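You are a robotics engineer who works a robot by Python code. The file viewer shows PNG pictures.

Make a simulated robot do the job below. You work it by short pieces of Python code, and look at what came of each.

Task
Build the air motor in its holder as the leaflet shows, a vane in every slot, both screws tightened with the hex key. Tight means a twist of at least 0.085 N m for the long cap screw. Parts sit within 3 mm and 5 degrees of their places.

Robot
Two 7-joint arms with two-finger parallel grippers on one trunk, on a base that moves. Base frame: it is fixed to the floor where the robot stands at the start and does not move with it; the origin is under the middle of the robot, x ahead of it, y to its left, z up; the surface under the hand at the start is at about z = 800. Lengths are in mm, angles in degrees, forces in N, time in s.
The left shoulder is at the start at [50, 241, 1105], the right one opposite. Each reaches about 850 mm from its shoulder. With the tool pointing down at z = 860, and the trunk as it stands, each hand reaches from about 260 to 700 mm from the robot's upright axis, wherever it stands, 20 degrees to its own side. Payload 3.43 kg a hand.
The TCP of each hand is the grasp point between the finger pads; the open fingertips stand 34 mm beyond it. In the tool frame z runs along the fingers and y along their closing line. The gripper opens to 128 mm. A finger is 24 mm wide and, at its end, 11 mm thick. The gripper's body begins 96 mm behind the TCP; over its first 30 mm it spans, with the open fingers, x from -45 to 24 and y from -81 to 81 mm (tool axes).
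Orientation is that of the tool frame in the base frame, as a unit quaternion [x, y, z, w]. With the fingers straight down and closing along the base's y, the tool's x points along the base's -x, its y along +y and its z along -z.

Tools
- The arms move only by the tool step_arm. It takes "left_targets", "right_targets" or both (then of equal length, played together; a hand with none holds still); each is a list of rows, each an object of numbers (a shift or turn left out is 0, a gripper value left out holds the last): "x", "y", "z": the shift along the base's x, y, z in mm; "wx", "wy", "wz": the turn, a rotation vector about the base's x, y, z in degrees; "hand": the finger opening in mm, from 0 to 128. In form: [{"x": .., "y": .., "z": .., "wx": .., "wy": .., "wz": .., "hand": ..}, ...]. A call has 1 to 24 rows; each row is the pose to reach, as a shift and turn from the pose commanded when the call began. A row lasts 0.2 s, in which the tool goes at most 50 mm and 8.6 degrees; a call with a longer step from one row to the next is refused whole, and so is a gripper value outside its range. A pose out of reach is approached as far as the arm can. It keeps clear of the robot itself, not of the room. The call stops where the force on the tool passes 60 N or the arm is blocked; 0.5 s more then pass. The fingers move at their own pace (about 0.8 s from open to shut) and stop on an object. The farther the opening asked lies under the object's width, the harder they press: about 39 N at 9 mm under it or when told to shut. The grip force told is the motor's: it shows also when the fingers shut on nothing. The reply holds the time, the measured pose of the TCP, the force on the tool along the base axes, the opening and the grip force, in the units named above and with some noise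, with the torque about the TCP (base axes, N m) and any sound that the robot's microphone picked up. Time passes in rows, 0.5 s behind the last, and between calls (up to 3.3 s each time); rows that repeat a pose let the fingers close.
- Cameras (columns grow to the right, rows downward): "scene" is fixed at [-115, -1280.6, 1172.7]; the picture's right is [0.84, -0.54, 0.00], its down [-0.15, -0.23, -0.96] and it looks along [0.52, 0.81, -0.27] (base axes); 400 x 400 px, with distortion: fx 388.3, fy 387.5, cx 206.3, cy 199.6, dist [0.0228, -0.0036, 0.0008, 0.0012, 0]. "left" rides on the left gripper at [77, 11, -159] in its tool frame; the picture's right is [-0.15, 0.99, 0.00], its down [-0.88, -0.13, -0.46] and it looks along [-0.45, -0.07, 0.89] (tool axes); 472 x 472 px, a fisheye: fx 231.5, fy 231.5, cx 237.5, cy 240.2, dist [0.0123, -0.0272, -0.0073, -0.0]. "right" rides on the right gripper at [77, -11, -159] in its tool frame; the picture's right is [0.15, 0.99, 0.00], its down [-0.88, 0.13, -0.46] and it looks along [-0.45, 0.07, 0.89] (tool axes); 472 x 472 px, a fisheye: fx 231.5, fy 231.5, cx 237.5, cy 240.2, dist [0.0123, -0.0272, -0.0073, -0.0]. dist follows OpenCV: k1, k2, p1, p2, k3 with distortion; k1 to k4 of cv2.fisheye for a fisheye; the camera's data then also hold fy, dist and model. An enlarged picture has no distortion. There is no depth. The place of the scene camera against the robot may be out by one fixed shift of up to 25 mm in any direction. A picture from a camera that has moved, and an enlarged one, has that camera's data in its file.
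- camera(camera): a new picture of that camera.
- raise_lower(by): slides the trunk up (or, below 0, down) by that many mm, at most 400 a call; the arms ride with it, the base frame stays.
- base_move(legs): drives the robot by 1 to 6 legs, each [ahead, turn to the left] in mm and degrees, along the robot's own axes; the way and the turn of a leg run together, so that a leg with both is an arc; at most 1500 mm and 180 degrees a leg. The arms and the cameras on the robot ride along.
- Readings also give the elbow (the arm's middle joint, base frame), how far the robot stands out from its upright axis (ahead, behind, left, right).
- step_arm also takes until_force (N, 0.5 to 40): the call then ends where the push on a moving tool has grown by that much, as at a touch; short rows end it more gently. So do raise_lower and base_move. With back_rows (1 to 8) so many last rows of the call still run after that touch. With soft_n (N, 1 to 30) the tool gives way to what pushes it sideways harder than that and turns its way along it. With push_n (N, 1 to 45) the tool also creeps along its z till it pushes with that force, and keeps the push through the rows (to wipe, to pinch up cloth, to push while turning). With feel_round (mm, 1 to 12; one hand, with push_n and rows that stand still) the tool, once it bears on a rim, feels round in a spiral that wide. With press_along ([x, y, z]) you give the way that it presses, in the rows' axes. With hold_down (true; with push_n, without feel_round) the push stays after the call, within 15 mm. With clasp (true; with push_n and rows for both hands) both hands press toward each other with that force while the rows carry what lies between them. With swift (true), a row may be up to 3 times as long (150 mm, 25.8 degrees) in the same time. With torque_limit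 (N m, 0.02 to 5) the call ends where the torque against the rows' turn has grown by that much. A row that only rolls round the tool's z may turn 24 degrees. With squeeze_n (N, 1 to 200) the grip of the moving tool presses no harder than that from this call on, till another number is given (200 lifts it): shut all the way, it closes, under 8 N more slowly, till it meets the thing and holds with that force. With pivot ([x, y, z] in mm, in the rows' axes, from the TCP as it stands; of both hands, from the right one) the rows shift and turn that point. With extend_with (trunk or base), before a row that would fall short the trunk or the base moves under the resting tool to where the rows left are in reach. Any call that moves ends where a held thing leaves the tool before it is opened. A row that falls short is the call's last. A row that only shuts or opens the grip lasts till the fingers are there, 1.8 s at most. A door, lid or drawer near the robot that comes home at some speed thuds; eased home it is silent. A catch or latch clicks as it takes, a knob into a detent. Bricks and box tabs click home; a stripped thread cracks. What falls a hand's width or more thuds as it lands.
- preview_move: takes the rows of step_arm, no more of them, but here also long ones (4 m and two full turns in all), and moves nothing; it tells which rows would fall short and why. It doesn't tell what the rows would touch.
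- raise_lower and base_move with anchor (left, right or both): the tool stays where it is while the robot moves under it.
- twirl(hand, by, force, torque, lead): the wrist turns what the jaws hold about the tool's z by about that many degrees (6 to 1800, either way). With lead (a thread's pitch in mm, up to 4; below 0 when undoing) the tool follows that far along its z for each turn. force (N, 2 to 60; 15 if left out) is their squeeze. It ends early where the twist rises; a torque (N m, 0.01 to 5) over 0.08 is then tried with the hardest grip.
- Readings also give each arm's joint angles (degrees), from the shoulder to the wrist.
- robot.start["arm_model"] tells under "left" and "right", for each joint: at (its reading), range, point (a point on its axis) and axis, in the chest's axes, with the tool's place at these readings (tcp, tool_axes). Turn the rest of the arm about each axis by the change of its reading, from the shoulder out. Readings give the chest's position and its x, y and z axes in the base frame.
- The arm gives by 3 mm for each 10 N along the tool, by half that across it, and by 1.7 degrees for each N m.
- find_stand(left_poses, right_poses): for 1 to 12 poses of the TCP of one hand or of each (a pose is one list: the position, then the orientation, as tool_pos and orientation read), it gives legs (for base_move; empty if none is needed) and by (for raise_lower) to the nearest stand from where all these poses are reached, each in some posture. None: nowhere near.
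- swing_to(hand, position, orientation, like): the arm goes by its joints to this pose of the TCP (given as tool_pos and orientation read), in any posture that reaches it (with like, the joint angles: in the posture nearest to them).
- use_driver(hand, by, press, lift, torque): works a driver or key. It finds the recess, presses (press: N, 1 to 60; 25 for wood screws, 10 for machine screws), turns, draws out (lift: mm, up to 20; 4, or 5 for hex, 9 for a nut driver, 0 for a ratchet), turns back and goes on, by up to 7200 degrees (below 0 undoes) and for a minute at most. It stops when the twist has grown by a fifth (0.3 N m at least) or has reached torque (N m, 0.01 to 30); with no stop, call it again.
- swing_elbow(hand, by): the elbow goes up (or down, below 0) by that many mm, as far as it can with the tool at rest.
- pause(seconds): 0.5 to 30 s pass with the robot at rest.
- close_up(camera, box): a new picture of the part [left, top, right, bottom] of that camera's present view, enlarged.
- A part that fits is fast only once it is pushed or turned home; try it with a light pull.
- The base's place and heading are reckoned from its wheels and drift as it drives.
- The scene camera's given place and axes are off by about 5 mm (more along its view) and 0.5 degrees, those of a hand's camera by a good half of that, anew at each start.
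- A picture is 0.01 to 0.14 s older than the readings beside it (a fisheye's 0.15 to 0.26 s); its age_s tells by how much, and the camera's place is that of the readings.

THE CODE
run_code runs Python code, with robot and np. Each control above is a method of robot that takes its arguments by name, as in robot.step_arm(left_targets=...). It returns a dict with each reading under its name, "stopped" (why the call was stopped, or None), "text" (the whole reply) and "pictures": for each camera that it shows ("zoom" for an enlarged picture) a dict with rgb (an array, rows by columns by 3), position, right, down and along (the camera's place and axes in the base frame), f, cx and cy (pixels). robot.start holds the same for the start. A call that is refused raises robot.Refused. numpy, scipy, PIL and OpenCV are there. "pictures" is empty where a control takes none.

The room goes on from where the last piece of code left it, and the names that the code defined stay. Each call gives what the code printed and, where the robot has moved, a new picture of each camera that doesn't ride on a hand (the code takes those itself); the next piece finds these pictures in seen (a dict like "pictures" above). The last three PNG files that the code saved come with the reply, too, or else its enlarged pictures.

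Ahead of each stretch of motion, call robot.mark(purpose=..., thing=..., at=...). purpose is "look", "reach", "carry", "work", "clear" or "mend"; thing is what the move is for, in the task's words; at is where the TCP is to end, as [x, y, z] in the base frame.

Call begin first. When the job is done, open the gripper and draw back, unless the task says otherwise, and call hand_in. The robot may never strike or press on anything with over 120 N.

Request:
begin()

```text
The code runs in /workdir/runs/start0.
time_s: 0.0
left_tool_pos: [440.3, -8.1, 1104.9]
left_orientation: [-0.001, 1.0, 0.0, 0.0]
left_ft_force: [-0.6, -0.1, -1.3]
left_ft_torque: [0.04, 0.02, 0.0]
left_grip_width: 128.2
left_grasp_force: 0.1
left_joint angles: [112.1, 5.2, -76.0, 71.1, -73.1, 111.4, -108.1]
left_elbow: [338.1, 251.2, 1228.7]
right_tool_pos: [314.6, -398.4, 1075.2]
right_orientation: [0.001, 1.0, 0.0, -0.001]
right_ft_force: [0.2, 0.1, 0.5]
right_ft_torque: [0.01, 0.0, 0.0]
right_grip_width: 127.8
right_grasp_force: 0.1
right_joint angles: [-1.1, 106.8, 31.0, 112.8, -61.5, 109.1, -147.4]
right_elbow: [67.6, -534.2, 1203.3]
trunk travel left (down, up): [-276.0, 125.0]
robot x, y, heading: [-3.2, 0.7, 0.2]
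stands out: [485.0, 280.0, 316.0, 604.0]
chest position: [0.6, -0.2, 1104.3]
chest axes: [[1.0, 0.0, 0.0], [0.0, 1.0, 0.0], [0.0, 0.0, 1.0]]
at 0 s; pictures: scene
```

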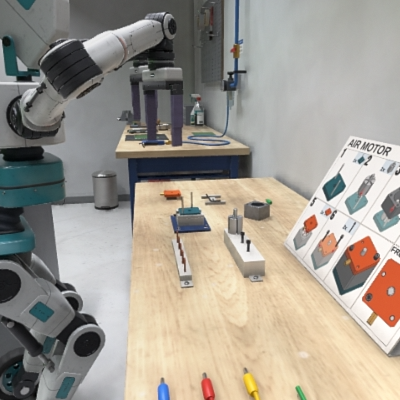

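```python
import cv2, json
from PIL import Image
print(robot.start.keys())
print(robot.start["arm_model"])
def save(p,name,scale=1):
    im=Image.fromarray(np.asarray(p['rgb']).astype(np.uint8))
    if scale!=1: im=im.resize((int(im.width*scale),int(im.height*scale)),Image.LANCZOS)
    im.save(name)
pics={}
for c in ['left','right','scene']:
    r=robot.camera(camera=c)
    p=r['pictures'][c]; pics[c]=p
    print({k:v for k,v in p.items() if k!='rgb'})
    save(p,c+'.png',2)
```

```text
dict_keys(['stopped', 'text', 'time_s', 'left_tool_pos', 'left_orientation', 'left_ft_force', 'left_ft_torque', 'left_grip_width', 'left_grasp_force', 'left_joint angles', 'left_elbow', 'right_tool_pos', 'right_orientation', 'right_ft_force', 'right_ft_torque', 'right_grip_width', 'right_grasp_force', 'right_joint angles', 'right_elbow', 'trunk travel left (down, up)', 'robot x, y, heading', 'stands out', 'chest position', 'chest axes', 'pictures', 'arm_model'])
{'left': {'at': [112.07, 5.18, -76.01, 71.08, -73.09, 111.35, -108.1], 'range': [[-66.0, 170.0], [-23.0, 147.0], [-147.0, 147.0], [2.0, 144.0], [-164.0, 164.0], [-115.0, 115.0], [-172.0, 172.0]], 'point': [[50.0, 176.7, 0.0], [50.0, 241.1, 0.0], [135.8, 249.5, 34.8], [335.9, 249.8, 121.1], [381.3, 172.8, 161.5], [440.5, -7.7, 235.8], [440.5, -7.7, 180.8]], 'axis': [[0.0, -1.0, 0.0], [-0.3757, 0.0, 0.9267], [-0.923, -0.0902, -0.3742], [0.3847, -0.2408, -0.8911], [-0.29, 0.8849, -0.3644], [0.9503, 0.3114, -0.0002], [0.0001, 0.0003, 1.0]], 'slides': [False, False, False, False, False, False, False], 'tcp': [440.4, -7.8, -0.2], 'tool_axes': [[-1.0, -0.0007, 0.0001], [-0.0007, 1.0, -0.0003], [-0.0001, -0.0003, -1.0]]}, 'right': {'at': [-1.12, 106.82, 31.0, 112.79, -61.48, 109.08, -147.43], 'range': [[-66.0, 170.0], [-23.0, 147.0], [-147.0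, 147.0], [2.0, 144.0], [-164.0, 164.0], [-115.0, 115.0], [-172.0, 172.0]], 'point': [[50.0, -176.8, 0.0], [50.0, -241.2, 0.0], [50.5, -330.2, 26.9], [69.1, -534.9, 99.2], [152.4, -502.6, 139.6], [314.9, -398.9, 206.3], [314.9, -398.9, 151.3]], 'axis': [[0.0, -1.0, 0.0], [-0.9998, 0.0, 0.0195], [0.0056, -0.9572, 0.2893], [-0.4989, 0.2481, 0.8304], [0.7968, 0.5082, 0.327], [-0.5377, 0.8431, 0.0], [0.0, 0.0, -1.0]], 'slides': [False, False, False, False, False, False, False], 'tcp': [314.9, -398.9, -29.7], 'tool_axes': [[-1.0, 0.0007, 0.0], [0.0007, 1.0, 0.0], [0.0, 0.0, -1.0]]}}
{'position': array([ 363.6,    4.3, 1264.4]), 'right': array([ 1.467e-01,  9.891e-01, -4.000e-04]), 'down': array([ 0.8804, -0.1305,  0.456 ]), 'along': array([ 0.451 , -0.0673, -0.89  ]), 'f': 231.5, 'cx': 237.5, 'cy': 240.2, 'fy': 231.5, 'dist': array([ 0.0123, -0.0272, -0.0073, -0.    ]), 'model': 'fisheye', 'age_s': 0.176}
{'position': array([ 236.8, -410.7, 1233.9]), 'right': array([-1.462e-01,  9.892e-01,  6.000e-04]), 'down': array([0.8798, 0.1297, 0.4574]), 'along': array([ 0.4524,  0.0674, -0.8893]), 'f': 231.5, 'cx': 237.5, 'cy': 240.2, 'fy': 231.5, 'dist': array([ 0.0123, -0.0272, -0.0073, -0.    ]), 'model': 'fisheye', 'age_s': 0.173}
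{'position': array([ -115. , -1280.6,  1172.7]), 'right': array([ 0.8424, -0.5388,  0.    ]), 'down': array([-0.1454, -0.2274, -0.9629]), 'along': array([ 0.5188,  0.8111, -0.2699]), 'f': 388.3, 'cx': 206.3, 'cy': 199.6, 'fy': 387.5, 'dist': array([ 0.0228, -0.0036,  0.0008,  0.0012,  0.    ]), 'model': 'radial', 'age_s': 0.03}
at 0 s; pictures: left.png, right.png, scene.png
```

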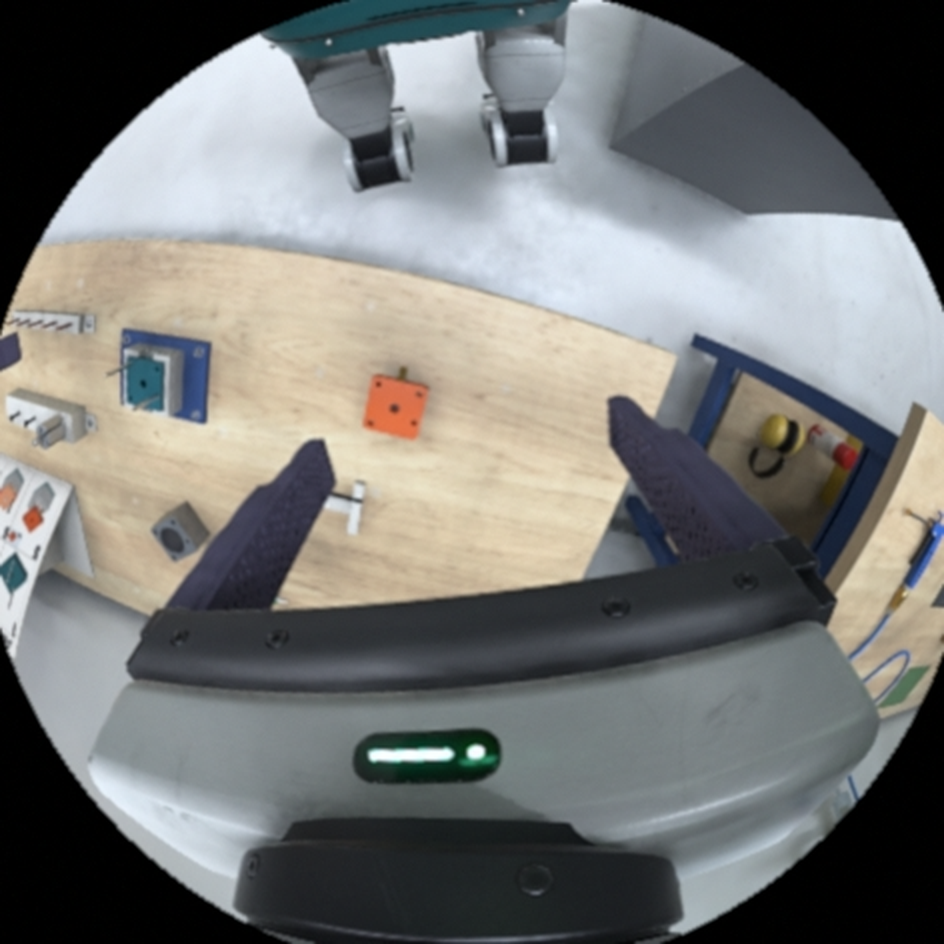

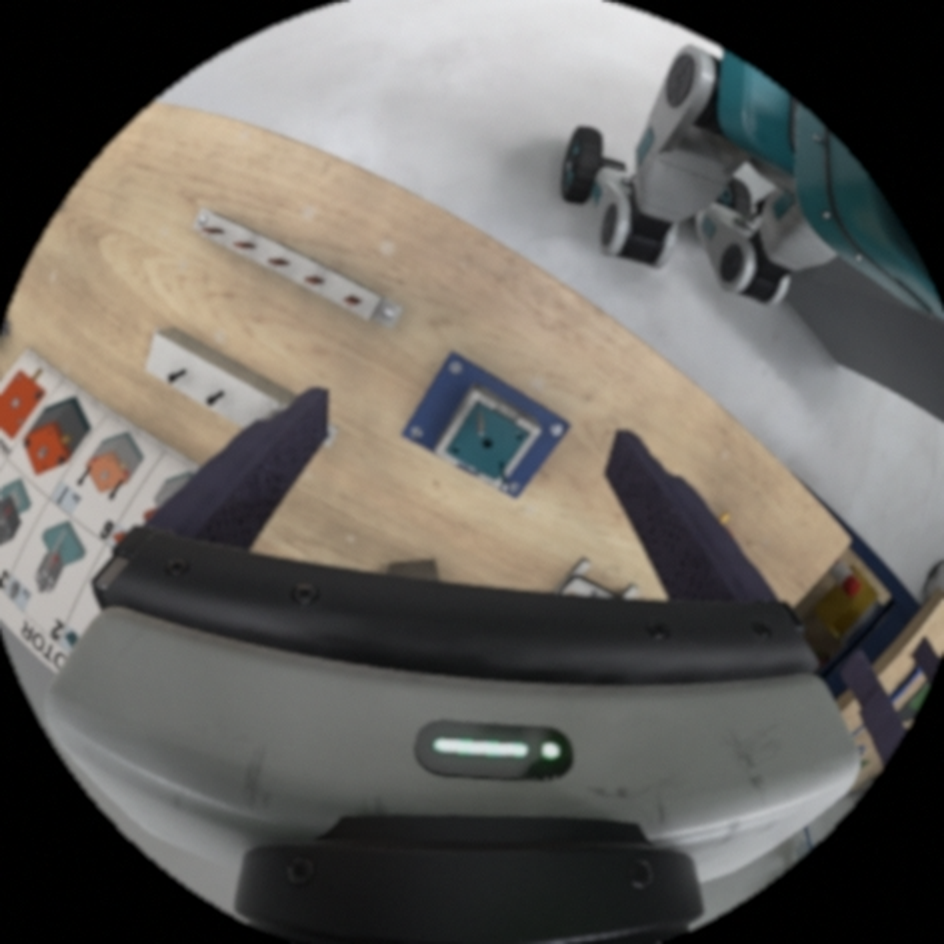

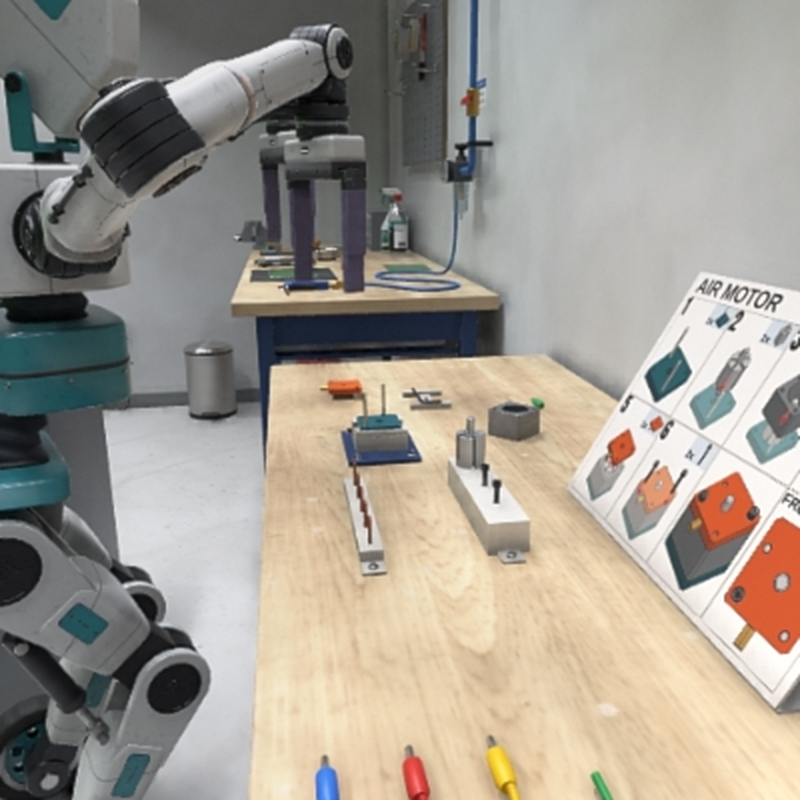

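```python
def zoom(c,box,name=None,scale=1):
    r=robot.close_up(camera=c,box=[int(b) for b in box])
    p=r['pictures']['zoom']
    if name: save(p,name,scale)
    return p
z=zoom('scene',[280,130,400,250],'a.png',2)
print({k:(v if k!='rgb' else v.shape) for k,v in z.items()})
z=zoom('scene',[280,195,400,315],'b.png',2)
z=zoom('scene',[300,240,400,360],'c.png',2)
```

```text
{'position': array([ -115. , -1280.6,  1172.7]), 'right': array([ 0.8424, -0.5388,  0.    ]), 'down': array([-0.1454, -0.2274, -0.9629]), 'along': array([ 0.5188,  0.8111, -0.2699]), 'f': 1293.4, 'cx': -242.9, 'cy': 231.9, 'age_s': 0.03, 'rgb': (400, 400, 3)}
at 0 s; pictures: a.png, b.png, c.png
```

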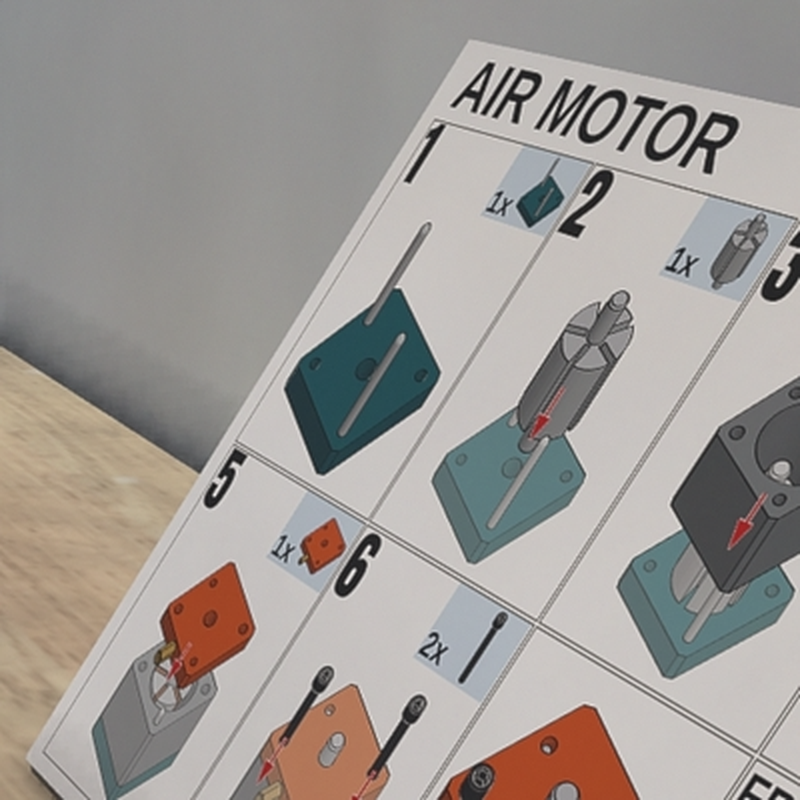

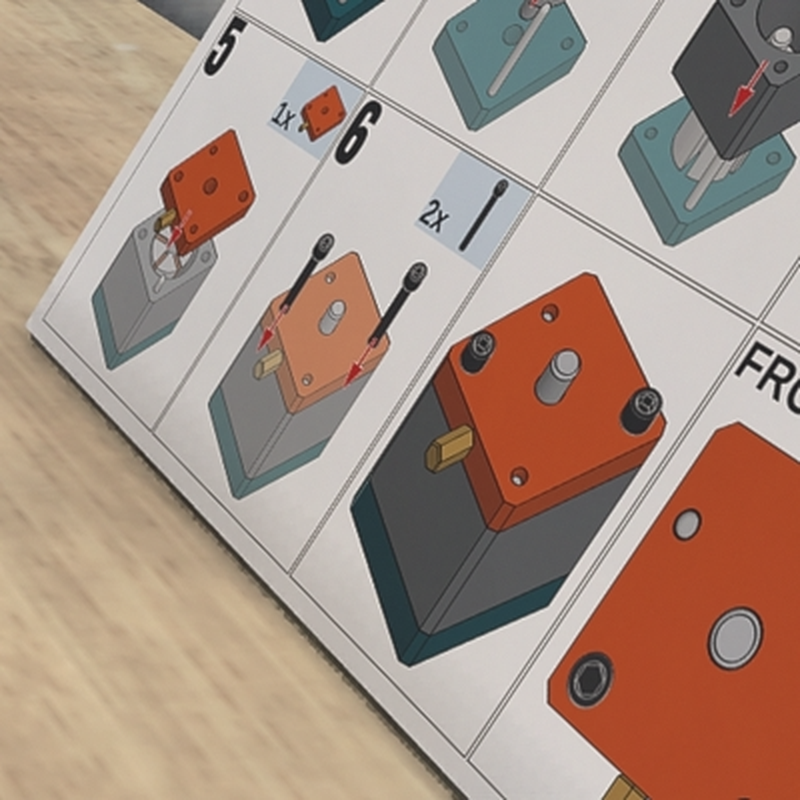

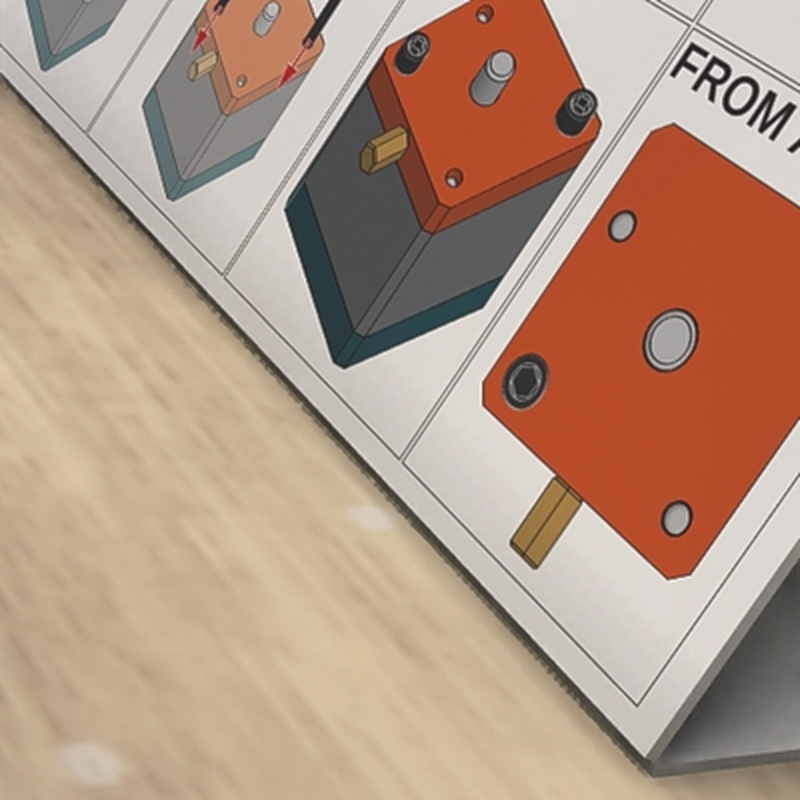

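```python
z=zoom('right',[0,170,110,340],'a.png',2)
print({k:(v if k!='rgb' else v.shape) for k,v in z.items()})
z=zoom('left',[0,220,70,330],'b.png',2)
z=zoom('scene',[155,175,285,305],'c.png',2)
```

```text
{'position': array([ 236.8, -410.7, 1233.9]), 'right': array([-1.462e-01,  9.892e-01,  6.000e-04]), 'down': array([0.8798, 0.1297, 0.4574]), 'along': array([ 0.4524,  0.0674, -0.8893]), 'f': 173.3, 'cx': 371.5, 'cy': 100.1, 'age_s': 0.173, 'rgb': (472, 472, 3)}
at 0 s; pictures: a.png, b.png, c.png
```

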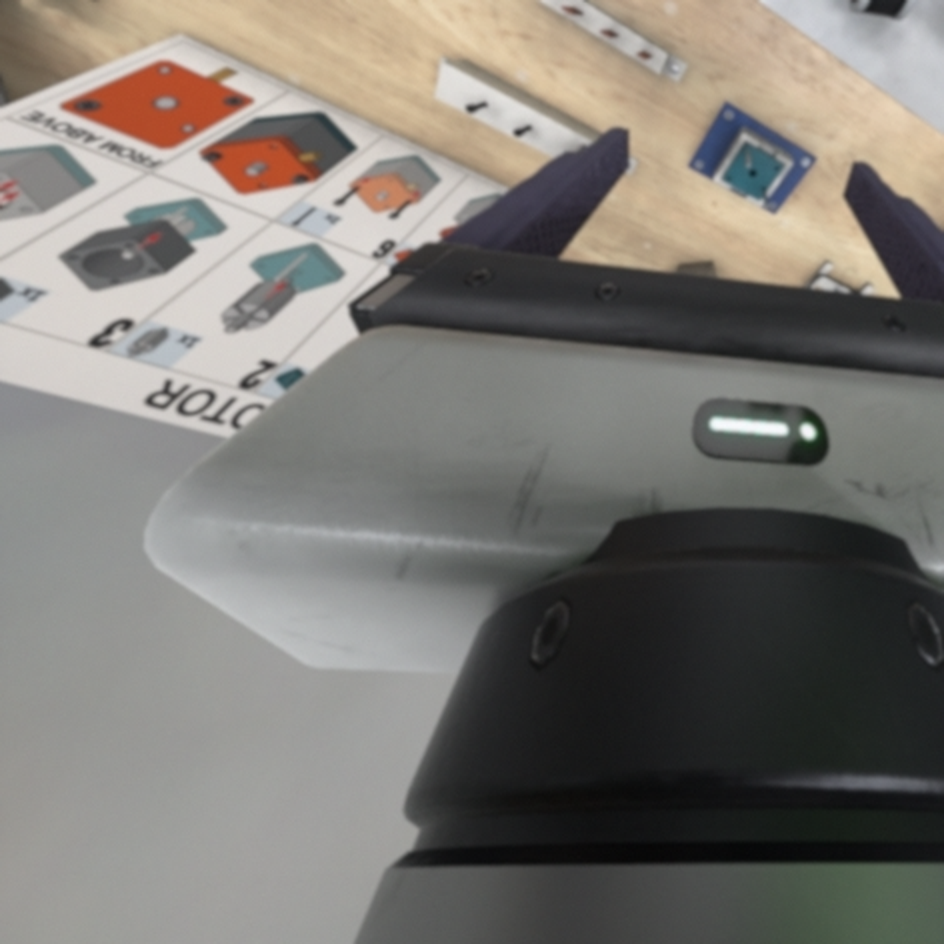

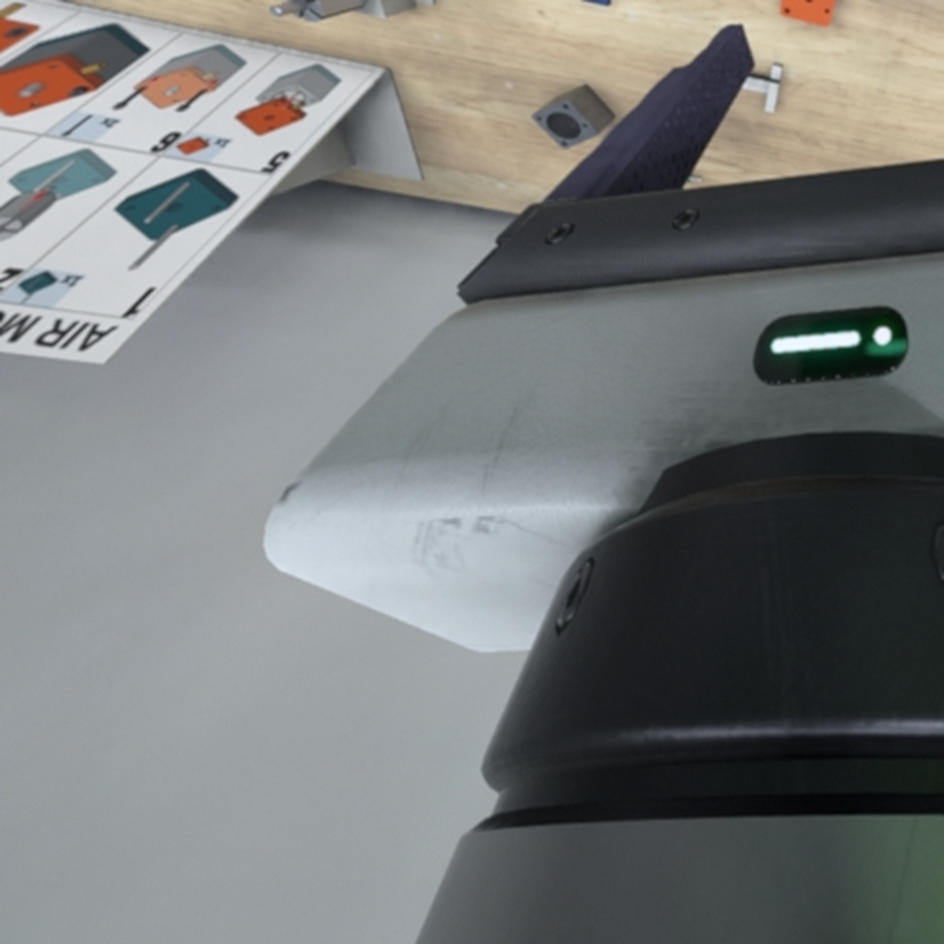

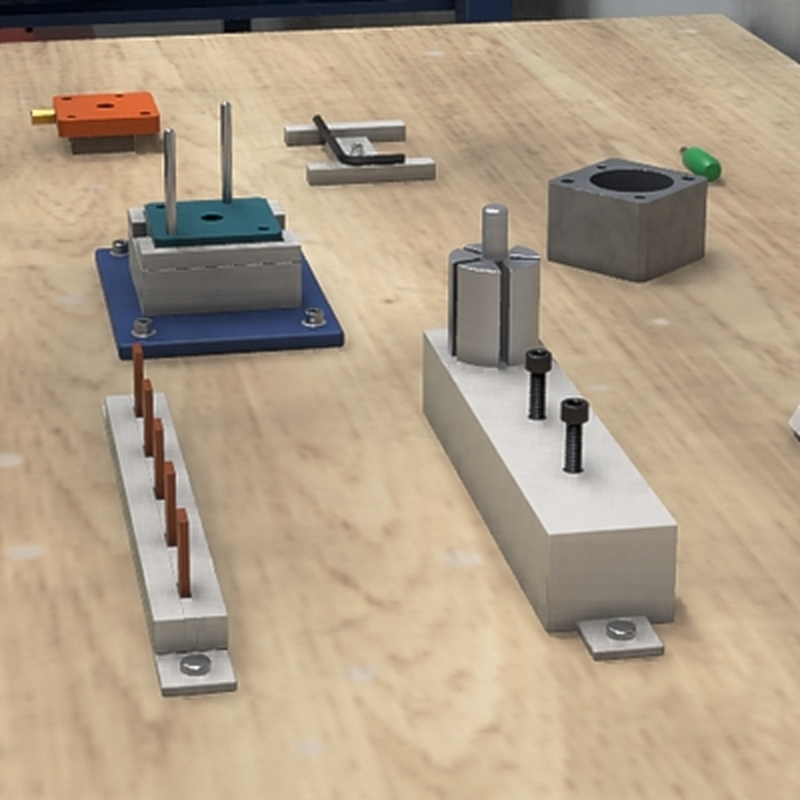

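```python
from scipy.spatial.transform import Rotation as Rot
def ray(p,u,v):
    f=p['f']; fy=p.get('fy',f)
    m=p.get('model',None)
    K=np.array([[f,0,p['cx']],[0,fy,p['cy']],[0,0,1.]])
    pt=np.array([[[u,v]]],float)
    if m=='fisheye':
        x=(u-p['cx'])/f; y=(v-p['cy'])/fy; td=np.hypot(x,y); k=p['dist']; t=td
        for i in range(30):
            t=t-(t*(1+k[0]*t**2+k[1]*t**4+k[2]*t**6+k[3]*t**8)-td)/(1+3*k[0]*t**2+5*k[1]*t**4+7*k[2]*t**6+9*k[3]*t**8)
        d=np.array([np.sin(t)*x/max(td,1e-9),np.sin(t)*y/max(td,1e-9),np.cos(t)])
    elif m=='radial':
        x,y=cv2.undistortPoints(pt,K,np.array(p['dist'],float))[0,0]; d=np.array([x,y,1])
    else:
        d=np.array([(u-p['cx'])/f,(v-p['cy'])/fy,1])
    d=d[0]*np.array(p['right'])+d[1]*np.array(p['down'])+d[2]*np.array(p['along'])
    return np.array(p['position'],float),d/np.linalg.norm(d)
def proj(p,X):
    X=np.atleast_2d(np.array(X,float))-np.array(p['position'])
    x=X@p['right'];y=X@p['down'];z=X@p['along']
    f=p['f']; fy=p.get('fy',f); m=p.get('model',None)
    if m=='fisheye':
        r=np.hypot(x,y);t=np.arctan2(r,z);k=p['dist']
        td=t*(1+k[0]*t**2+k[1]*t**4+k[2]*t**6+k[3]*t**8)
        a=td*x/np.maximum(r,1e-9);b=td*y/np.maximum(r,1e-9)
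    elif m=='radial':
        a=x/z;b=y/z;k=p['dist'];r2=a*a+b*b;s=1+k[0]*r2+k[1]*r2**2+k[4]*r2**3
        a,b=a*s+2*k[2]*a*b+k[3]*(r2+2*a*a),b*s+k[2]*(r2+2*b*b)+2*k[3]*a*b
    else: a=x/z;b=y/z
    o=np.stack([a*f+p['cx'],b*fy+p['cy']],1)
    return o[0] if len(o)==1 else o
def onz(p,u,v,z):
    o,d=ray(p,u,v); return o+d*(z-o[2])/d[2]
def tri(obs):
    A=np.zeros((3,3));b=np.zeros(3);rs=[]
    for p,u,v in obs:
        o,d=ray(p,u,v);M=np.eye(3)-np.outer(d,d);A+=M;b+=M@o;rs.append((o,M))
    X=np.linalg.solve(A,b)
    return X,[float(np.linalg.norm(M@(X-o))) for o,M in rs]
np.set_printoptions(precision=2,suppress=True,linewidth=150)
Z={}
Z['s_hold']=zoom('scene',[160,180,220,240],'a.png',2)
Z['r_hold']=zoom('right',[200,172,290,262],'b.png',2)
Z['l_hold']=zoom('left',[48,158,112,222],'c.png',2)
for k in Z: print({k:(v if k!='rgb' else v.shape) for k,v in Z[k].items()})
```

```text
{'position': array([ -115. , -1280.6,  1172.7]), 'right': array([ 0.84, -0.54,  0.  ]), 'down': array([-0.15, -0.23, -0.96]), 'along': array([ 0.52,  0.81, -0.27]), 'f': 2584.9, 'cx': 308.2, 'cy': 130.6, 'age_s': 0.03, 'rgb': (400, 400, 3)}
{'position': array([ 236.8, -410.7, 1233.9]), 'right': array([-0.15,  0.99,  0.  ]), 'down': array([0.88, 0.13, 0.46]), 'along': array([ 0.45,  0.07, -0.89]), 'f': 1163.0, 'cx': 195.6, 'cy': 359.2, 'age_s': 0.173, 'rgb': (472, 472, 3)}
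{'position': array([ 363.6,    4.3, 1264.4]), 'right': array([ 0.15,  0.99, -0.  ]), 'down': array([ 0.88, -0.13,  0.46]), 'along': array([ 0.45, -0.07, -0.89]), 'f': 841.5, 'cx': 979.2, 'cy': 485.1, 'age_s': 0.176, 'rgb': (472, 472, 3)}
at 0 s; pictures: a.png, b.png, c.png
```

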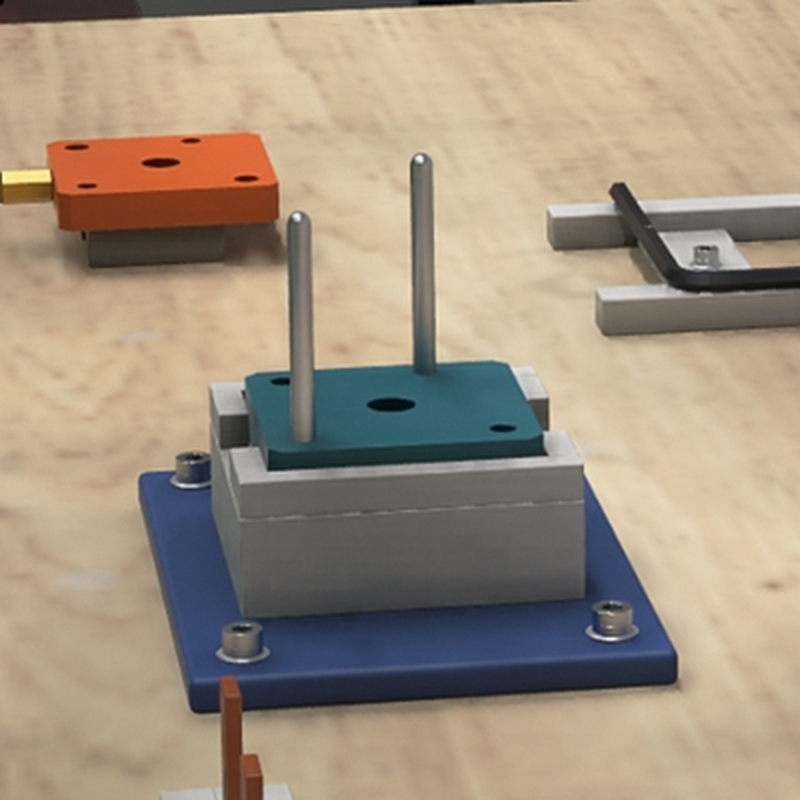

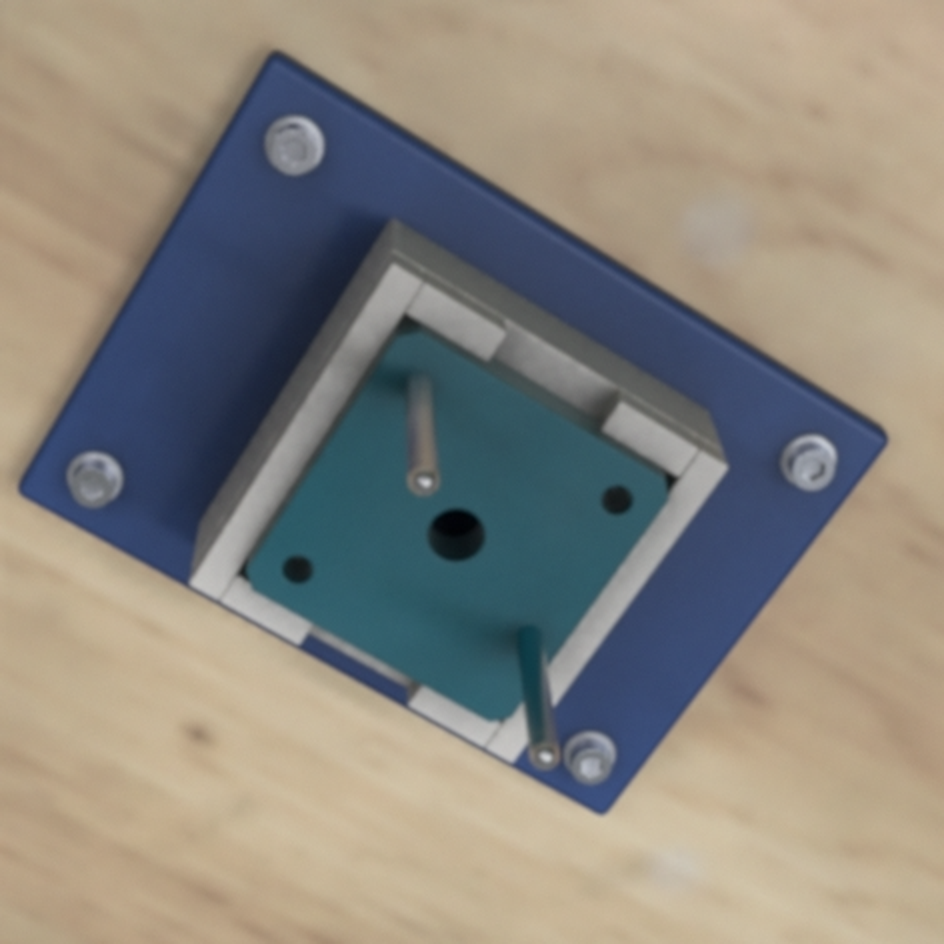

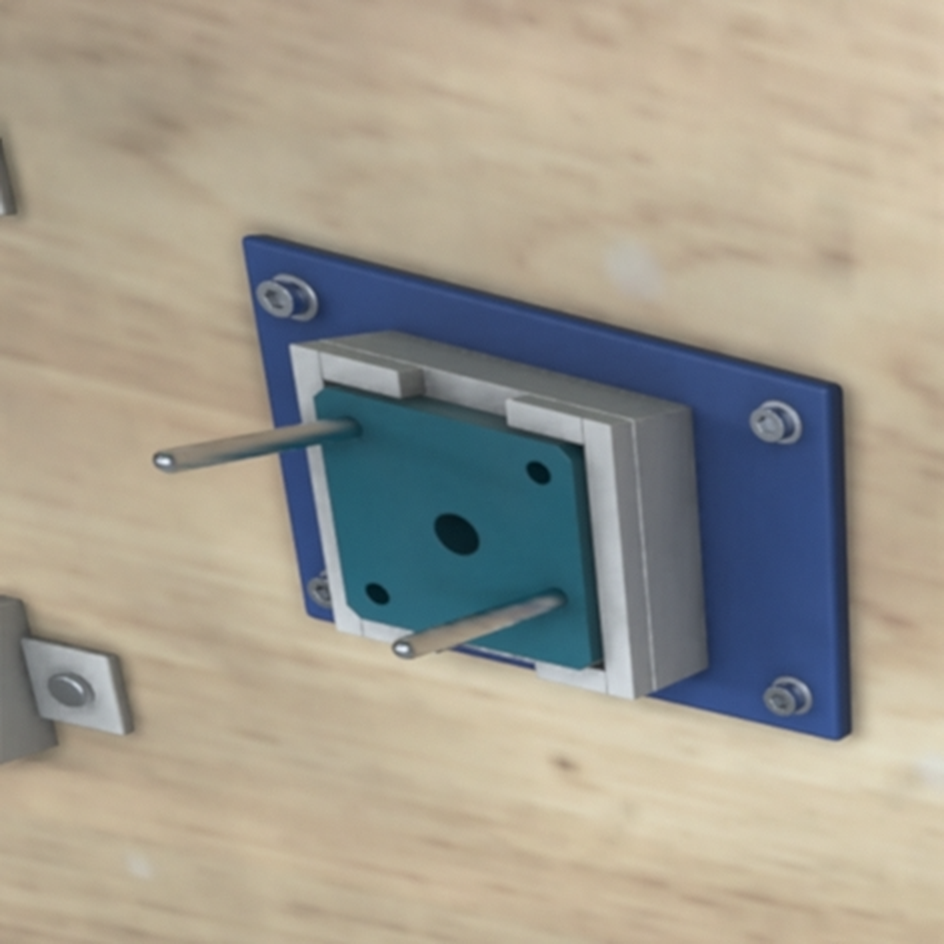

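```python
def o2(p,u,v,s=2): return (p,(u+.5)/s-.5,(v+.5)/s-.5)
F={'ctr':[(391,404),(457,534),(457,534)],
'pinA_top':[(299,214),(424,481),(164,461)],
'pinB_top':[(421,156),(544,755),(403,648)],
'hole1':[(503,428),(297,569),(377,593)],
'hole2':[(282,381),(617,499),(538,472)],
'pinA_b':[(303,439),(419,381),(350,428)],
'pinB_b':[(425,372),(528,635),(557,599)],
'bolt1':[(242,628),(293,146),(273,298)],
'bolt2':[(612,607),(92,482),(321,591)],
'bolt3':[(192,457),(812,466),(768,424)],
}
for k,v in F.items():
    ob=[o2(Z[n],*uv) for n,uv in zip(['s_hold','r_hold','l_hold'],v)]
    print(k,tri(ob),'| hands',tri(ob[1:]), 'scene miss', proj(Z['s_hold'],tri(ob[1:])[0])*2+.5-v[0])
Z['s_rot']=zoom('scene',[218,197,278,257],'a.png',2)
Z['l_hous']=zoom('left',[68,243,112,287],'b.png',2)
Z['l_cov']=zoom('left',[170,175,225,230],'c.png',2)
```

```text
ctr (array([ 401.05, -376.17,  847.1 ]), [5.7398953435471505, 5.802579123632398, 1.03987258679676]) | hands (array([ 399.07, -375.73,  844.35]), [2.9348935898954602, 2.9348935898955086]) scene miss [-32.72  26.95]
pinA_top (array([ 373.42, -386.97,  894.78]), [6.1252495022299405, 5.739919852580868, 1.3192151044470686]) | hands (array([ 371.28, -386.6 ,  891.75]), [2.6827513594512307, 2.682751359451176]) scene miss [-35.73  30.66]
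pinB_top (array([ 418.84, -359.6 ,  894.38]), [5.964568636875366, 5.71437919156424, 1.2077298484074572]) | hands (array([ 417.04, -359.19,  891.28]), [2.726808102536846, 2.7268081025368347]) scene miss [-31.1   30.91]
hole1 (array([ 411.87, -403.92,  847.2 ]), [5.731239931086066, 5.639290102477227, 0.9624381737911591]) | hands (array([ 409.93, -403.51,  844.5 ]), [2.7793610669719215, 2.7793610669719686]) scene miss [-32.52  27.74]
hole2 (array([ 390.1 , -348.74,  847.05]), [5.6422857702348335, 5.68968374561726, 1.1293394114150361]) | hands (array([ 388.11, -348.3 ,  844.21]), [2.861497893666433, 2.861497893666592]) scene miss [-32.09  26.29]
pinA_b (array([ 373.59, -387.4 ,  847.33]), [5.590505251996477, 5.979607400023799, 1.17800792092432]) | hands (array([ 371.54, -387.04,  844.6 ]), [3.189011025358123, 3.189011025358087]) scene miss [-33.36  26.39]
pinB_b (array([ 419.31, -359.98,  847.01]), [5.462530479833731, 6.01269784205885, 1.158455788096066]) | hands (array([ 417.52, -359.55,  844.28]), [3.2813127843780046, 3.2813127843779264]) scene miss [-29.7  26.2]
bolt1 (array([ 343.12, -414.47,  820.03]), [6.240819175266587, 6.310028617991032, 1.396292468938042]) | hands (array([ 340.68, -414.33,  816.64]), [3.185319878918384, 3.185319878918507]) scene miss [-39.05  31.25]
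bolt2 (array([ 412.16, -444.76,  819.92]), [6.108623299810664, 6.2529633838856835, 0.9152045028095613]) | hands (array([ 410.02, -444.32,  817.23]), [3.2115582917465275, 3.21155829174663]) scene miss [-36.16  28.96]
bolt3 (array([ 389.11, -308.29,  819.05]), [5.788251428531511, 6.033797303005298, 1.5098199408071655]) | hands (array([ 387.2 , -307.93,  815.27]), [3.079011718383756, 3.079011718383713]) scene miss [-30.86  30.09]
at 0 s; pictures: a.png, b.png, c.png
```

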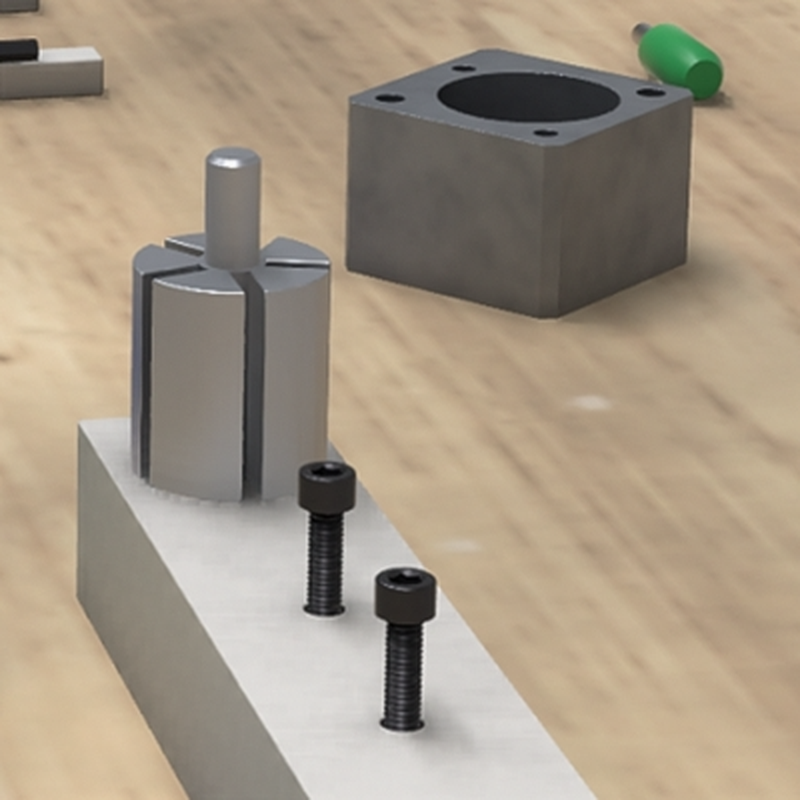

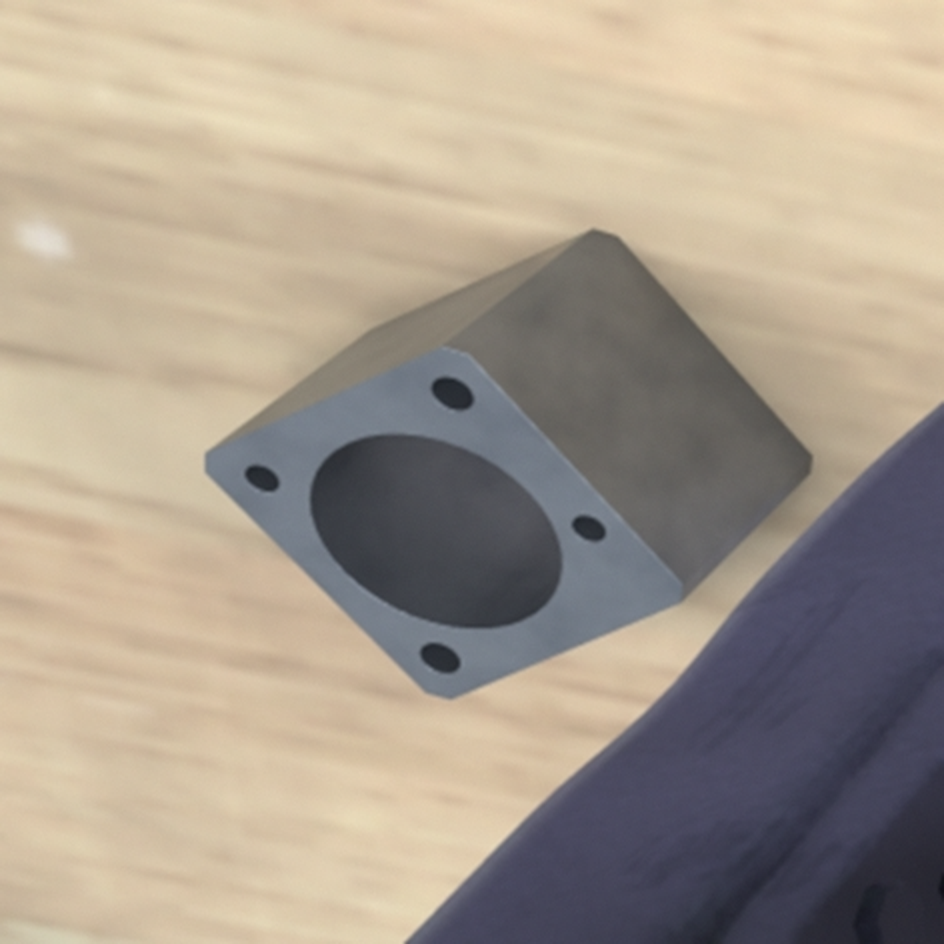

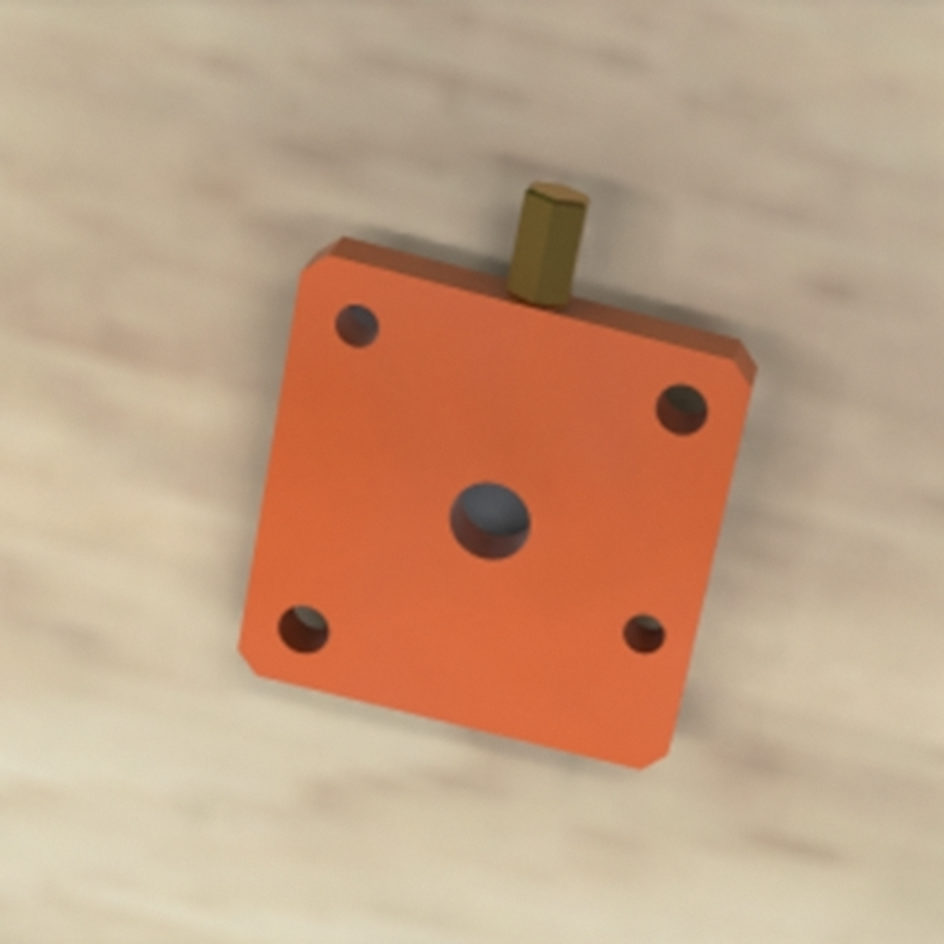

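```python
Z['s_key']=zoom('scene',[196,182,232,218],'a.png',2)
Z['l_key']=zoom('left',[145,228,195,278],'b.png',2)
Z['r_vane']=zoom('right',[92,80,204,192],'c.png',2)
```

```text
at 0 s; pictures: a.png, b.png, c.png
```

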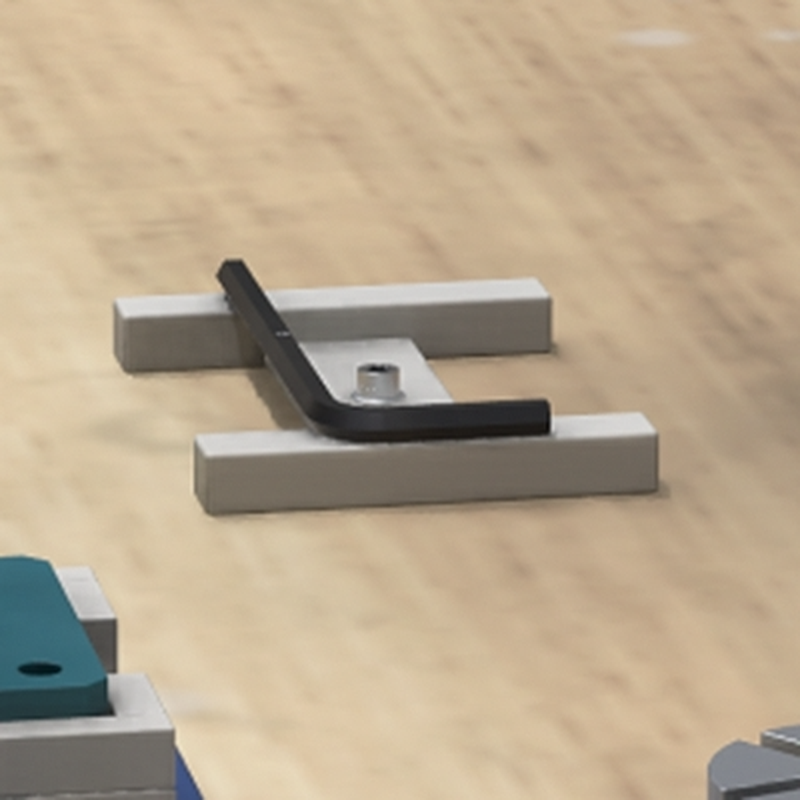

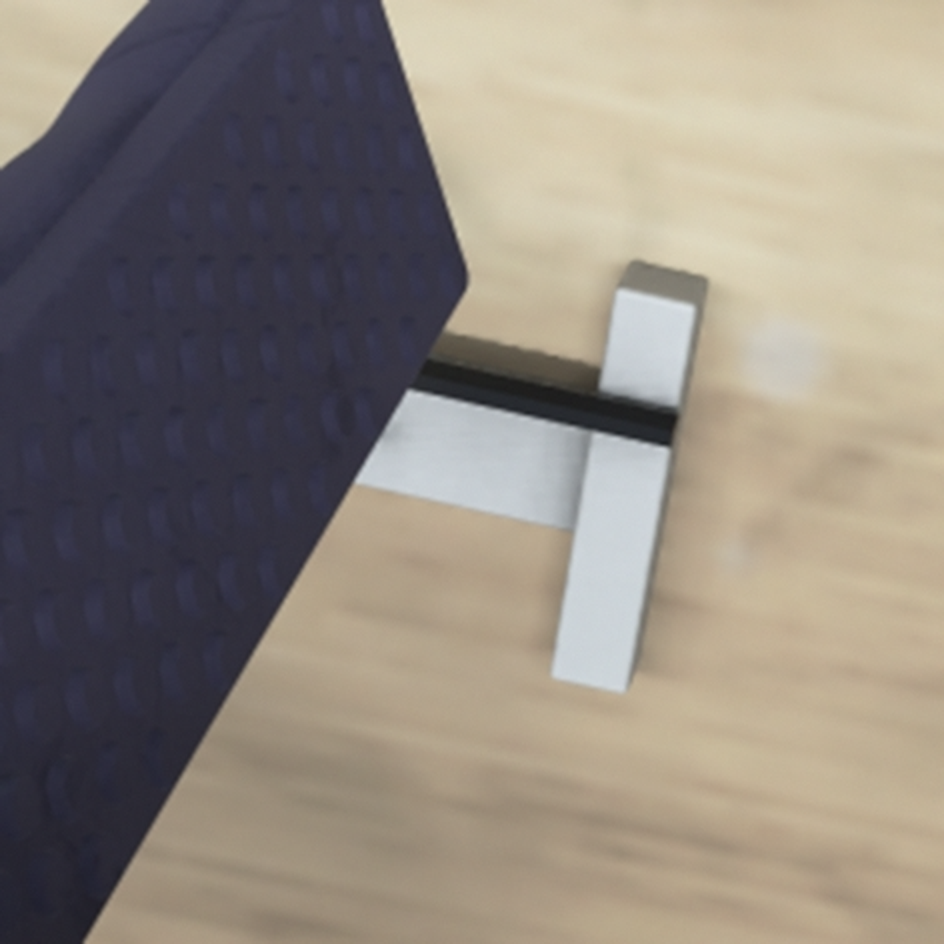

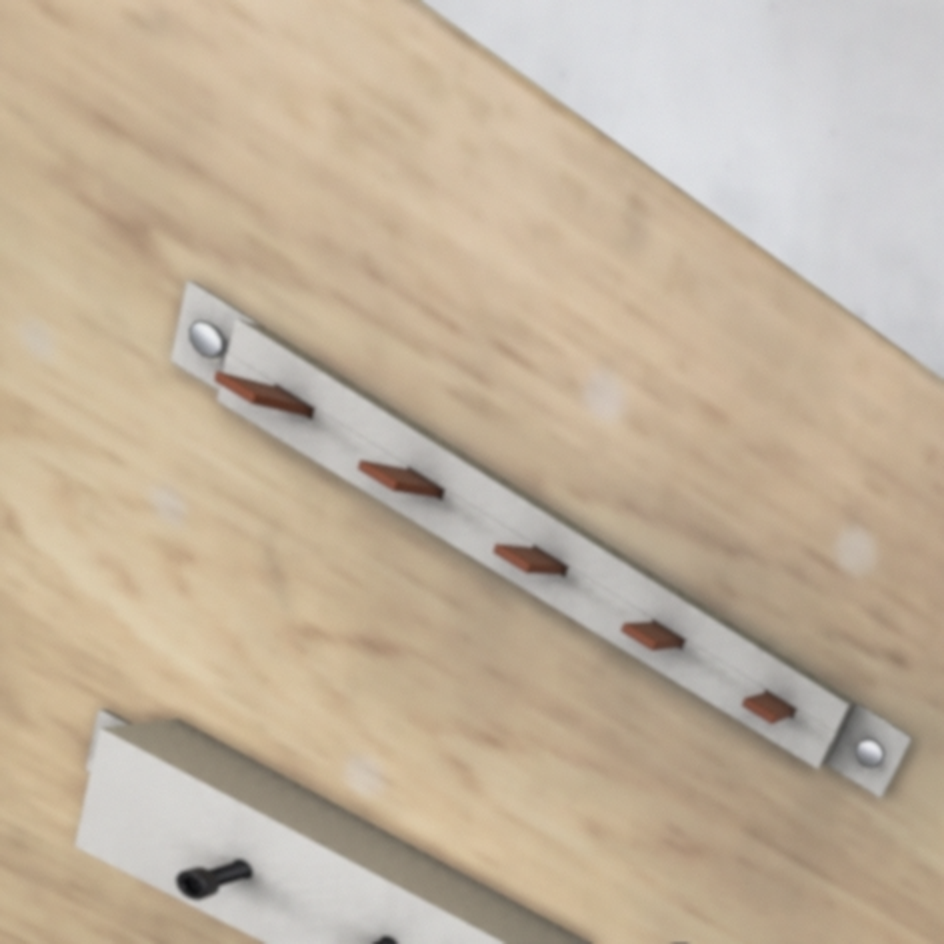

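```python
Z['s_vane']=zoom('scene',[152,228,214,290],'a.png',2)
Z['l_rot']=zoom('left',[0,185,50,235],'b.png',2)
Z['r_scr']=zoom('right',[68,155,140,227],'c.png',2)
```

```text
at 0 s; pictures: a.png, b.png, c.png
```

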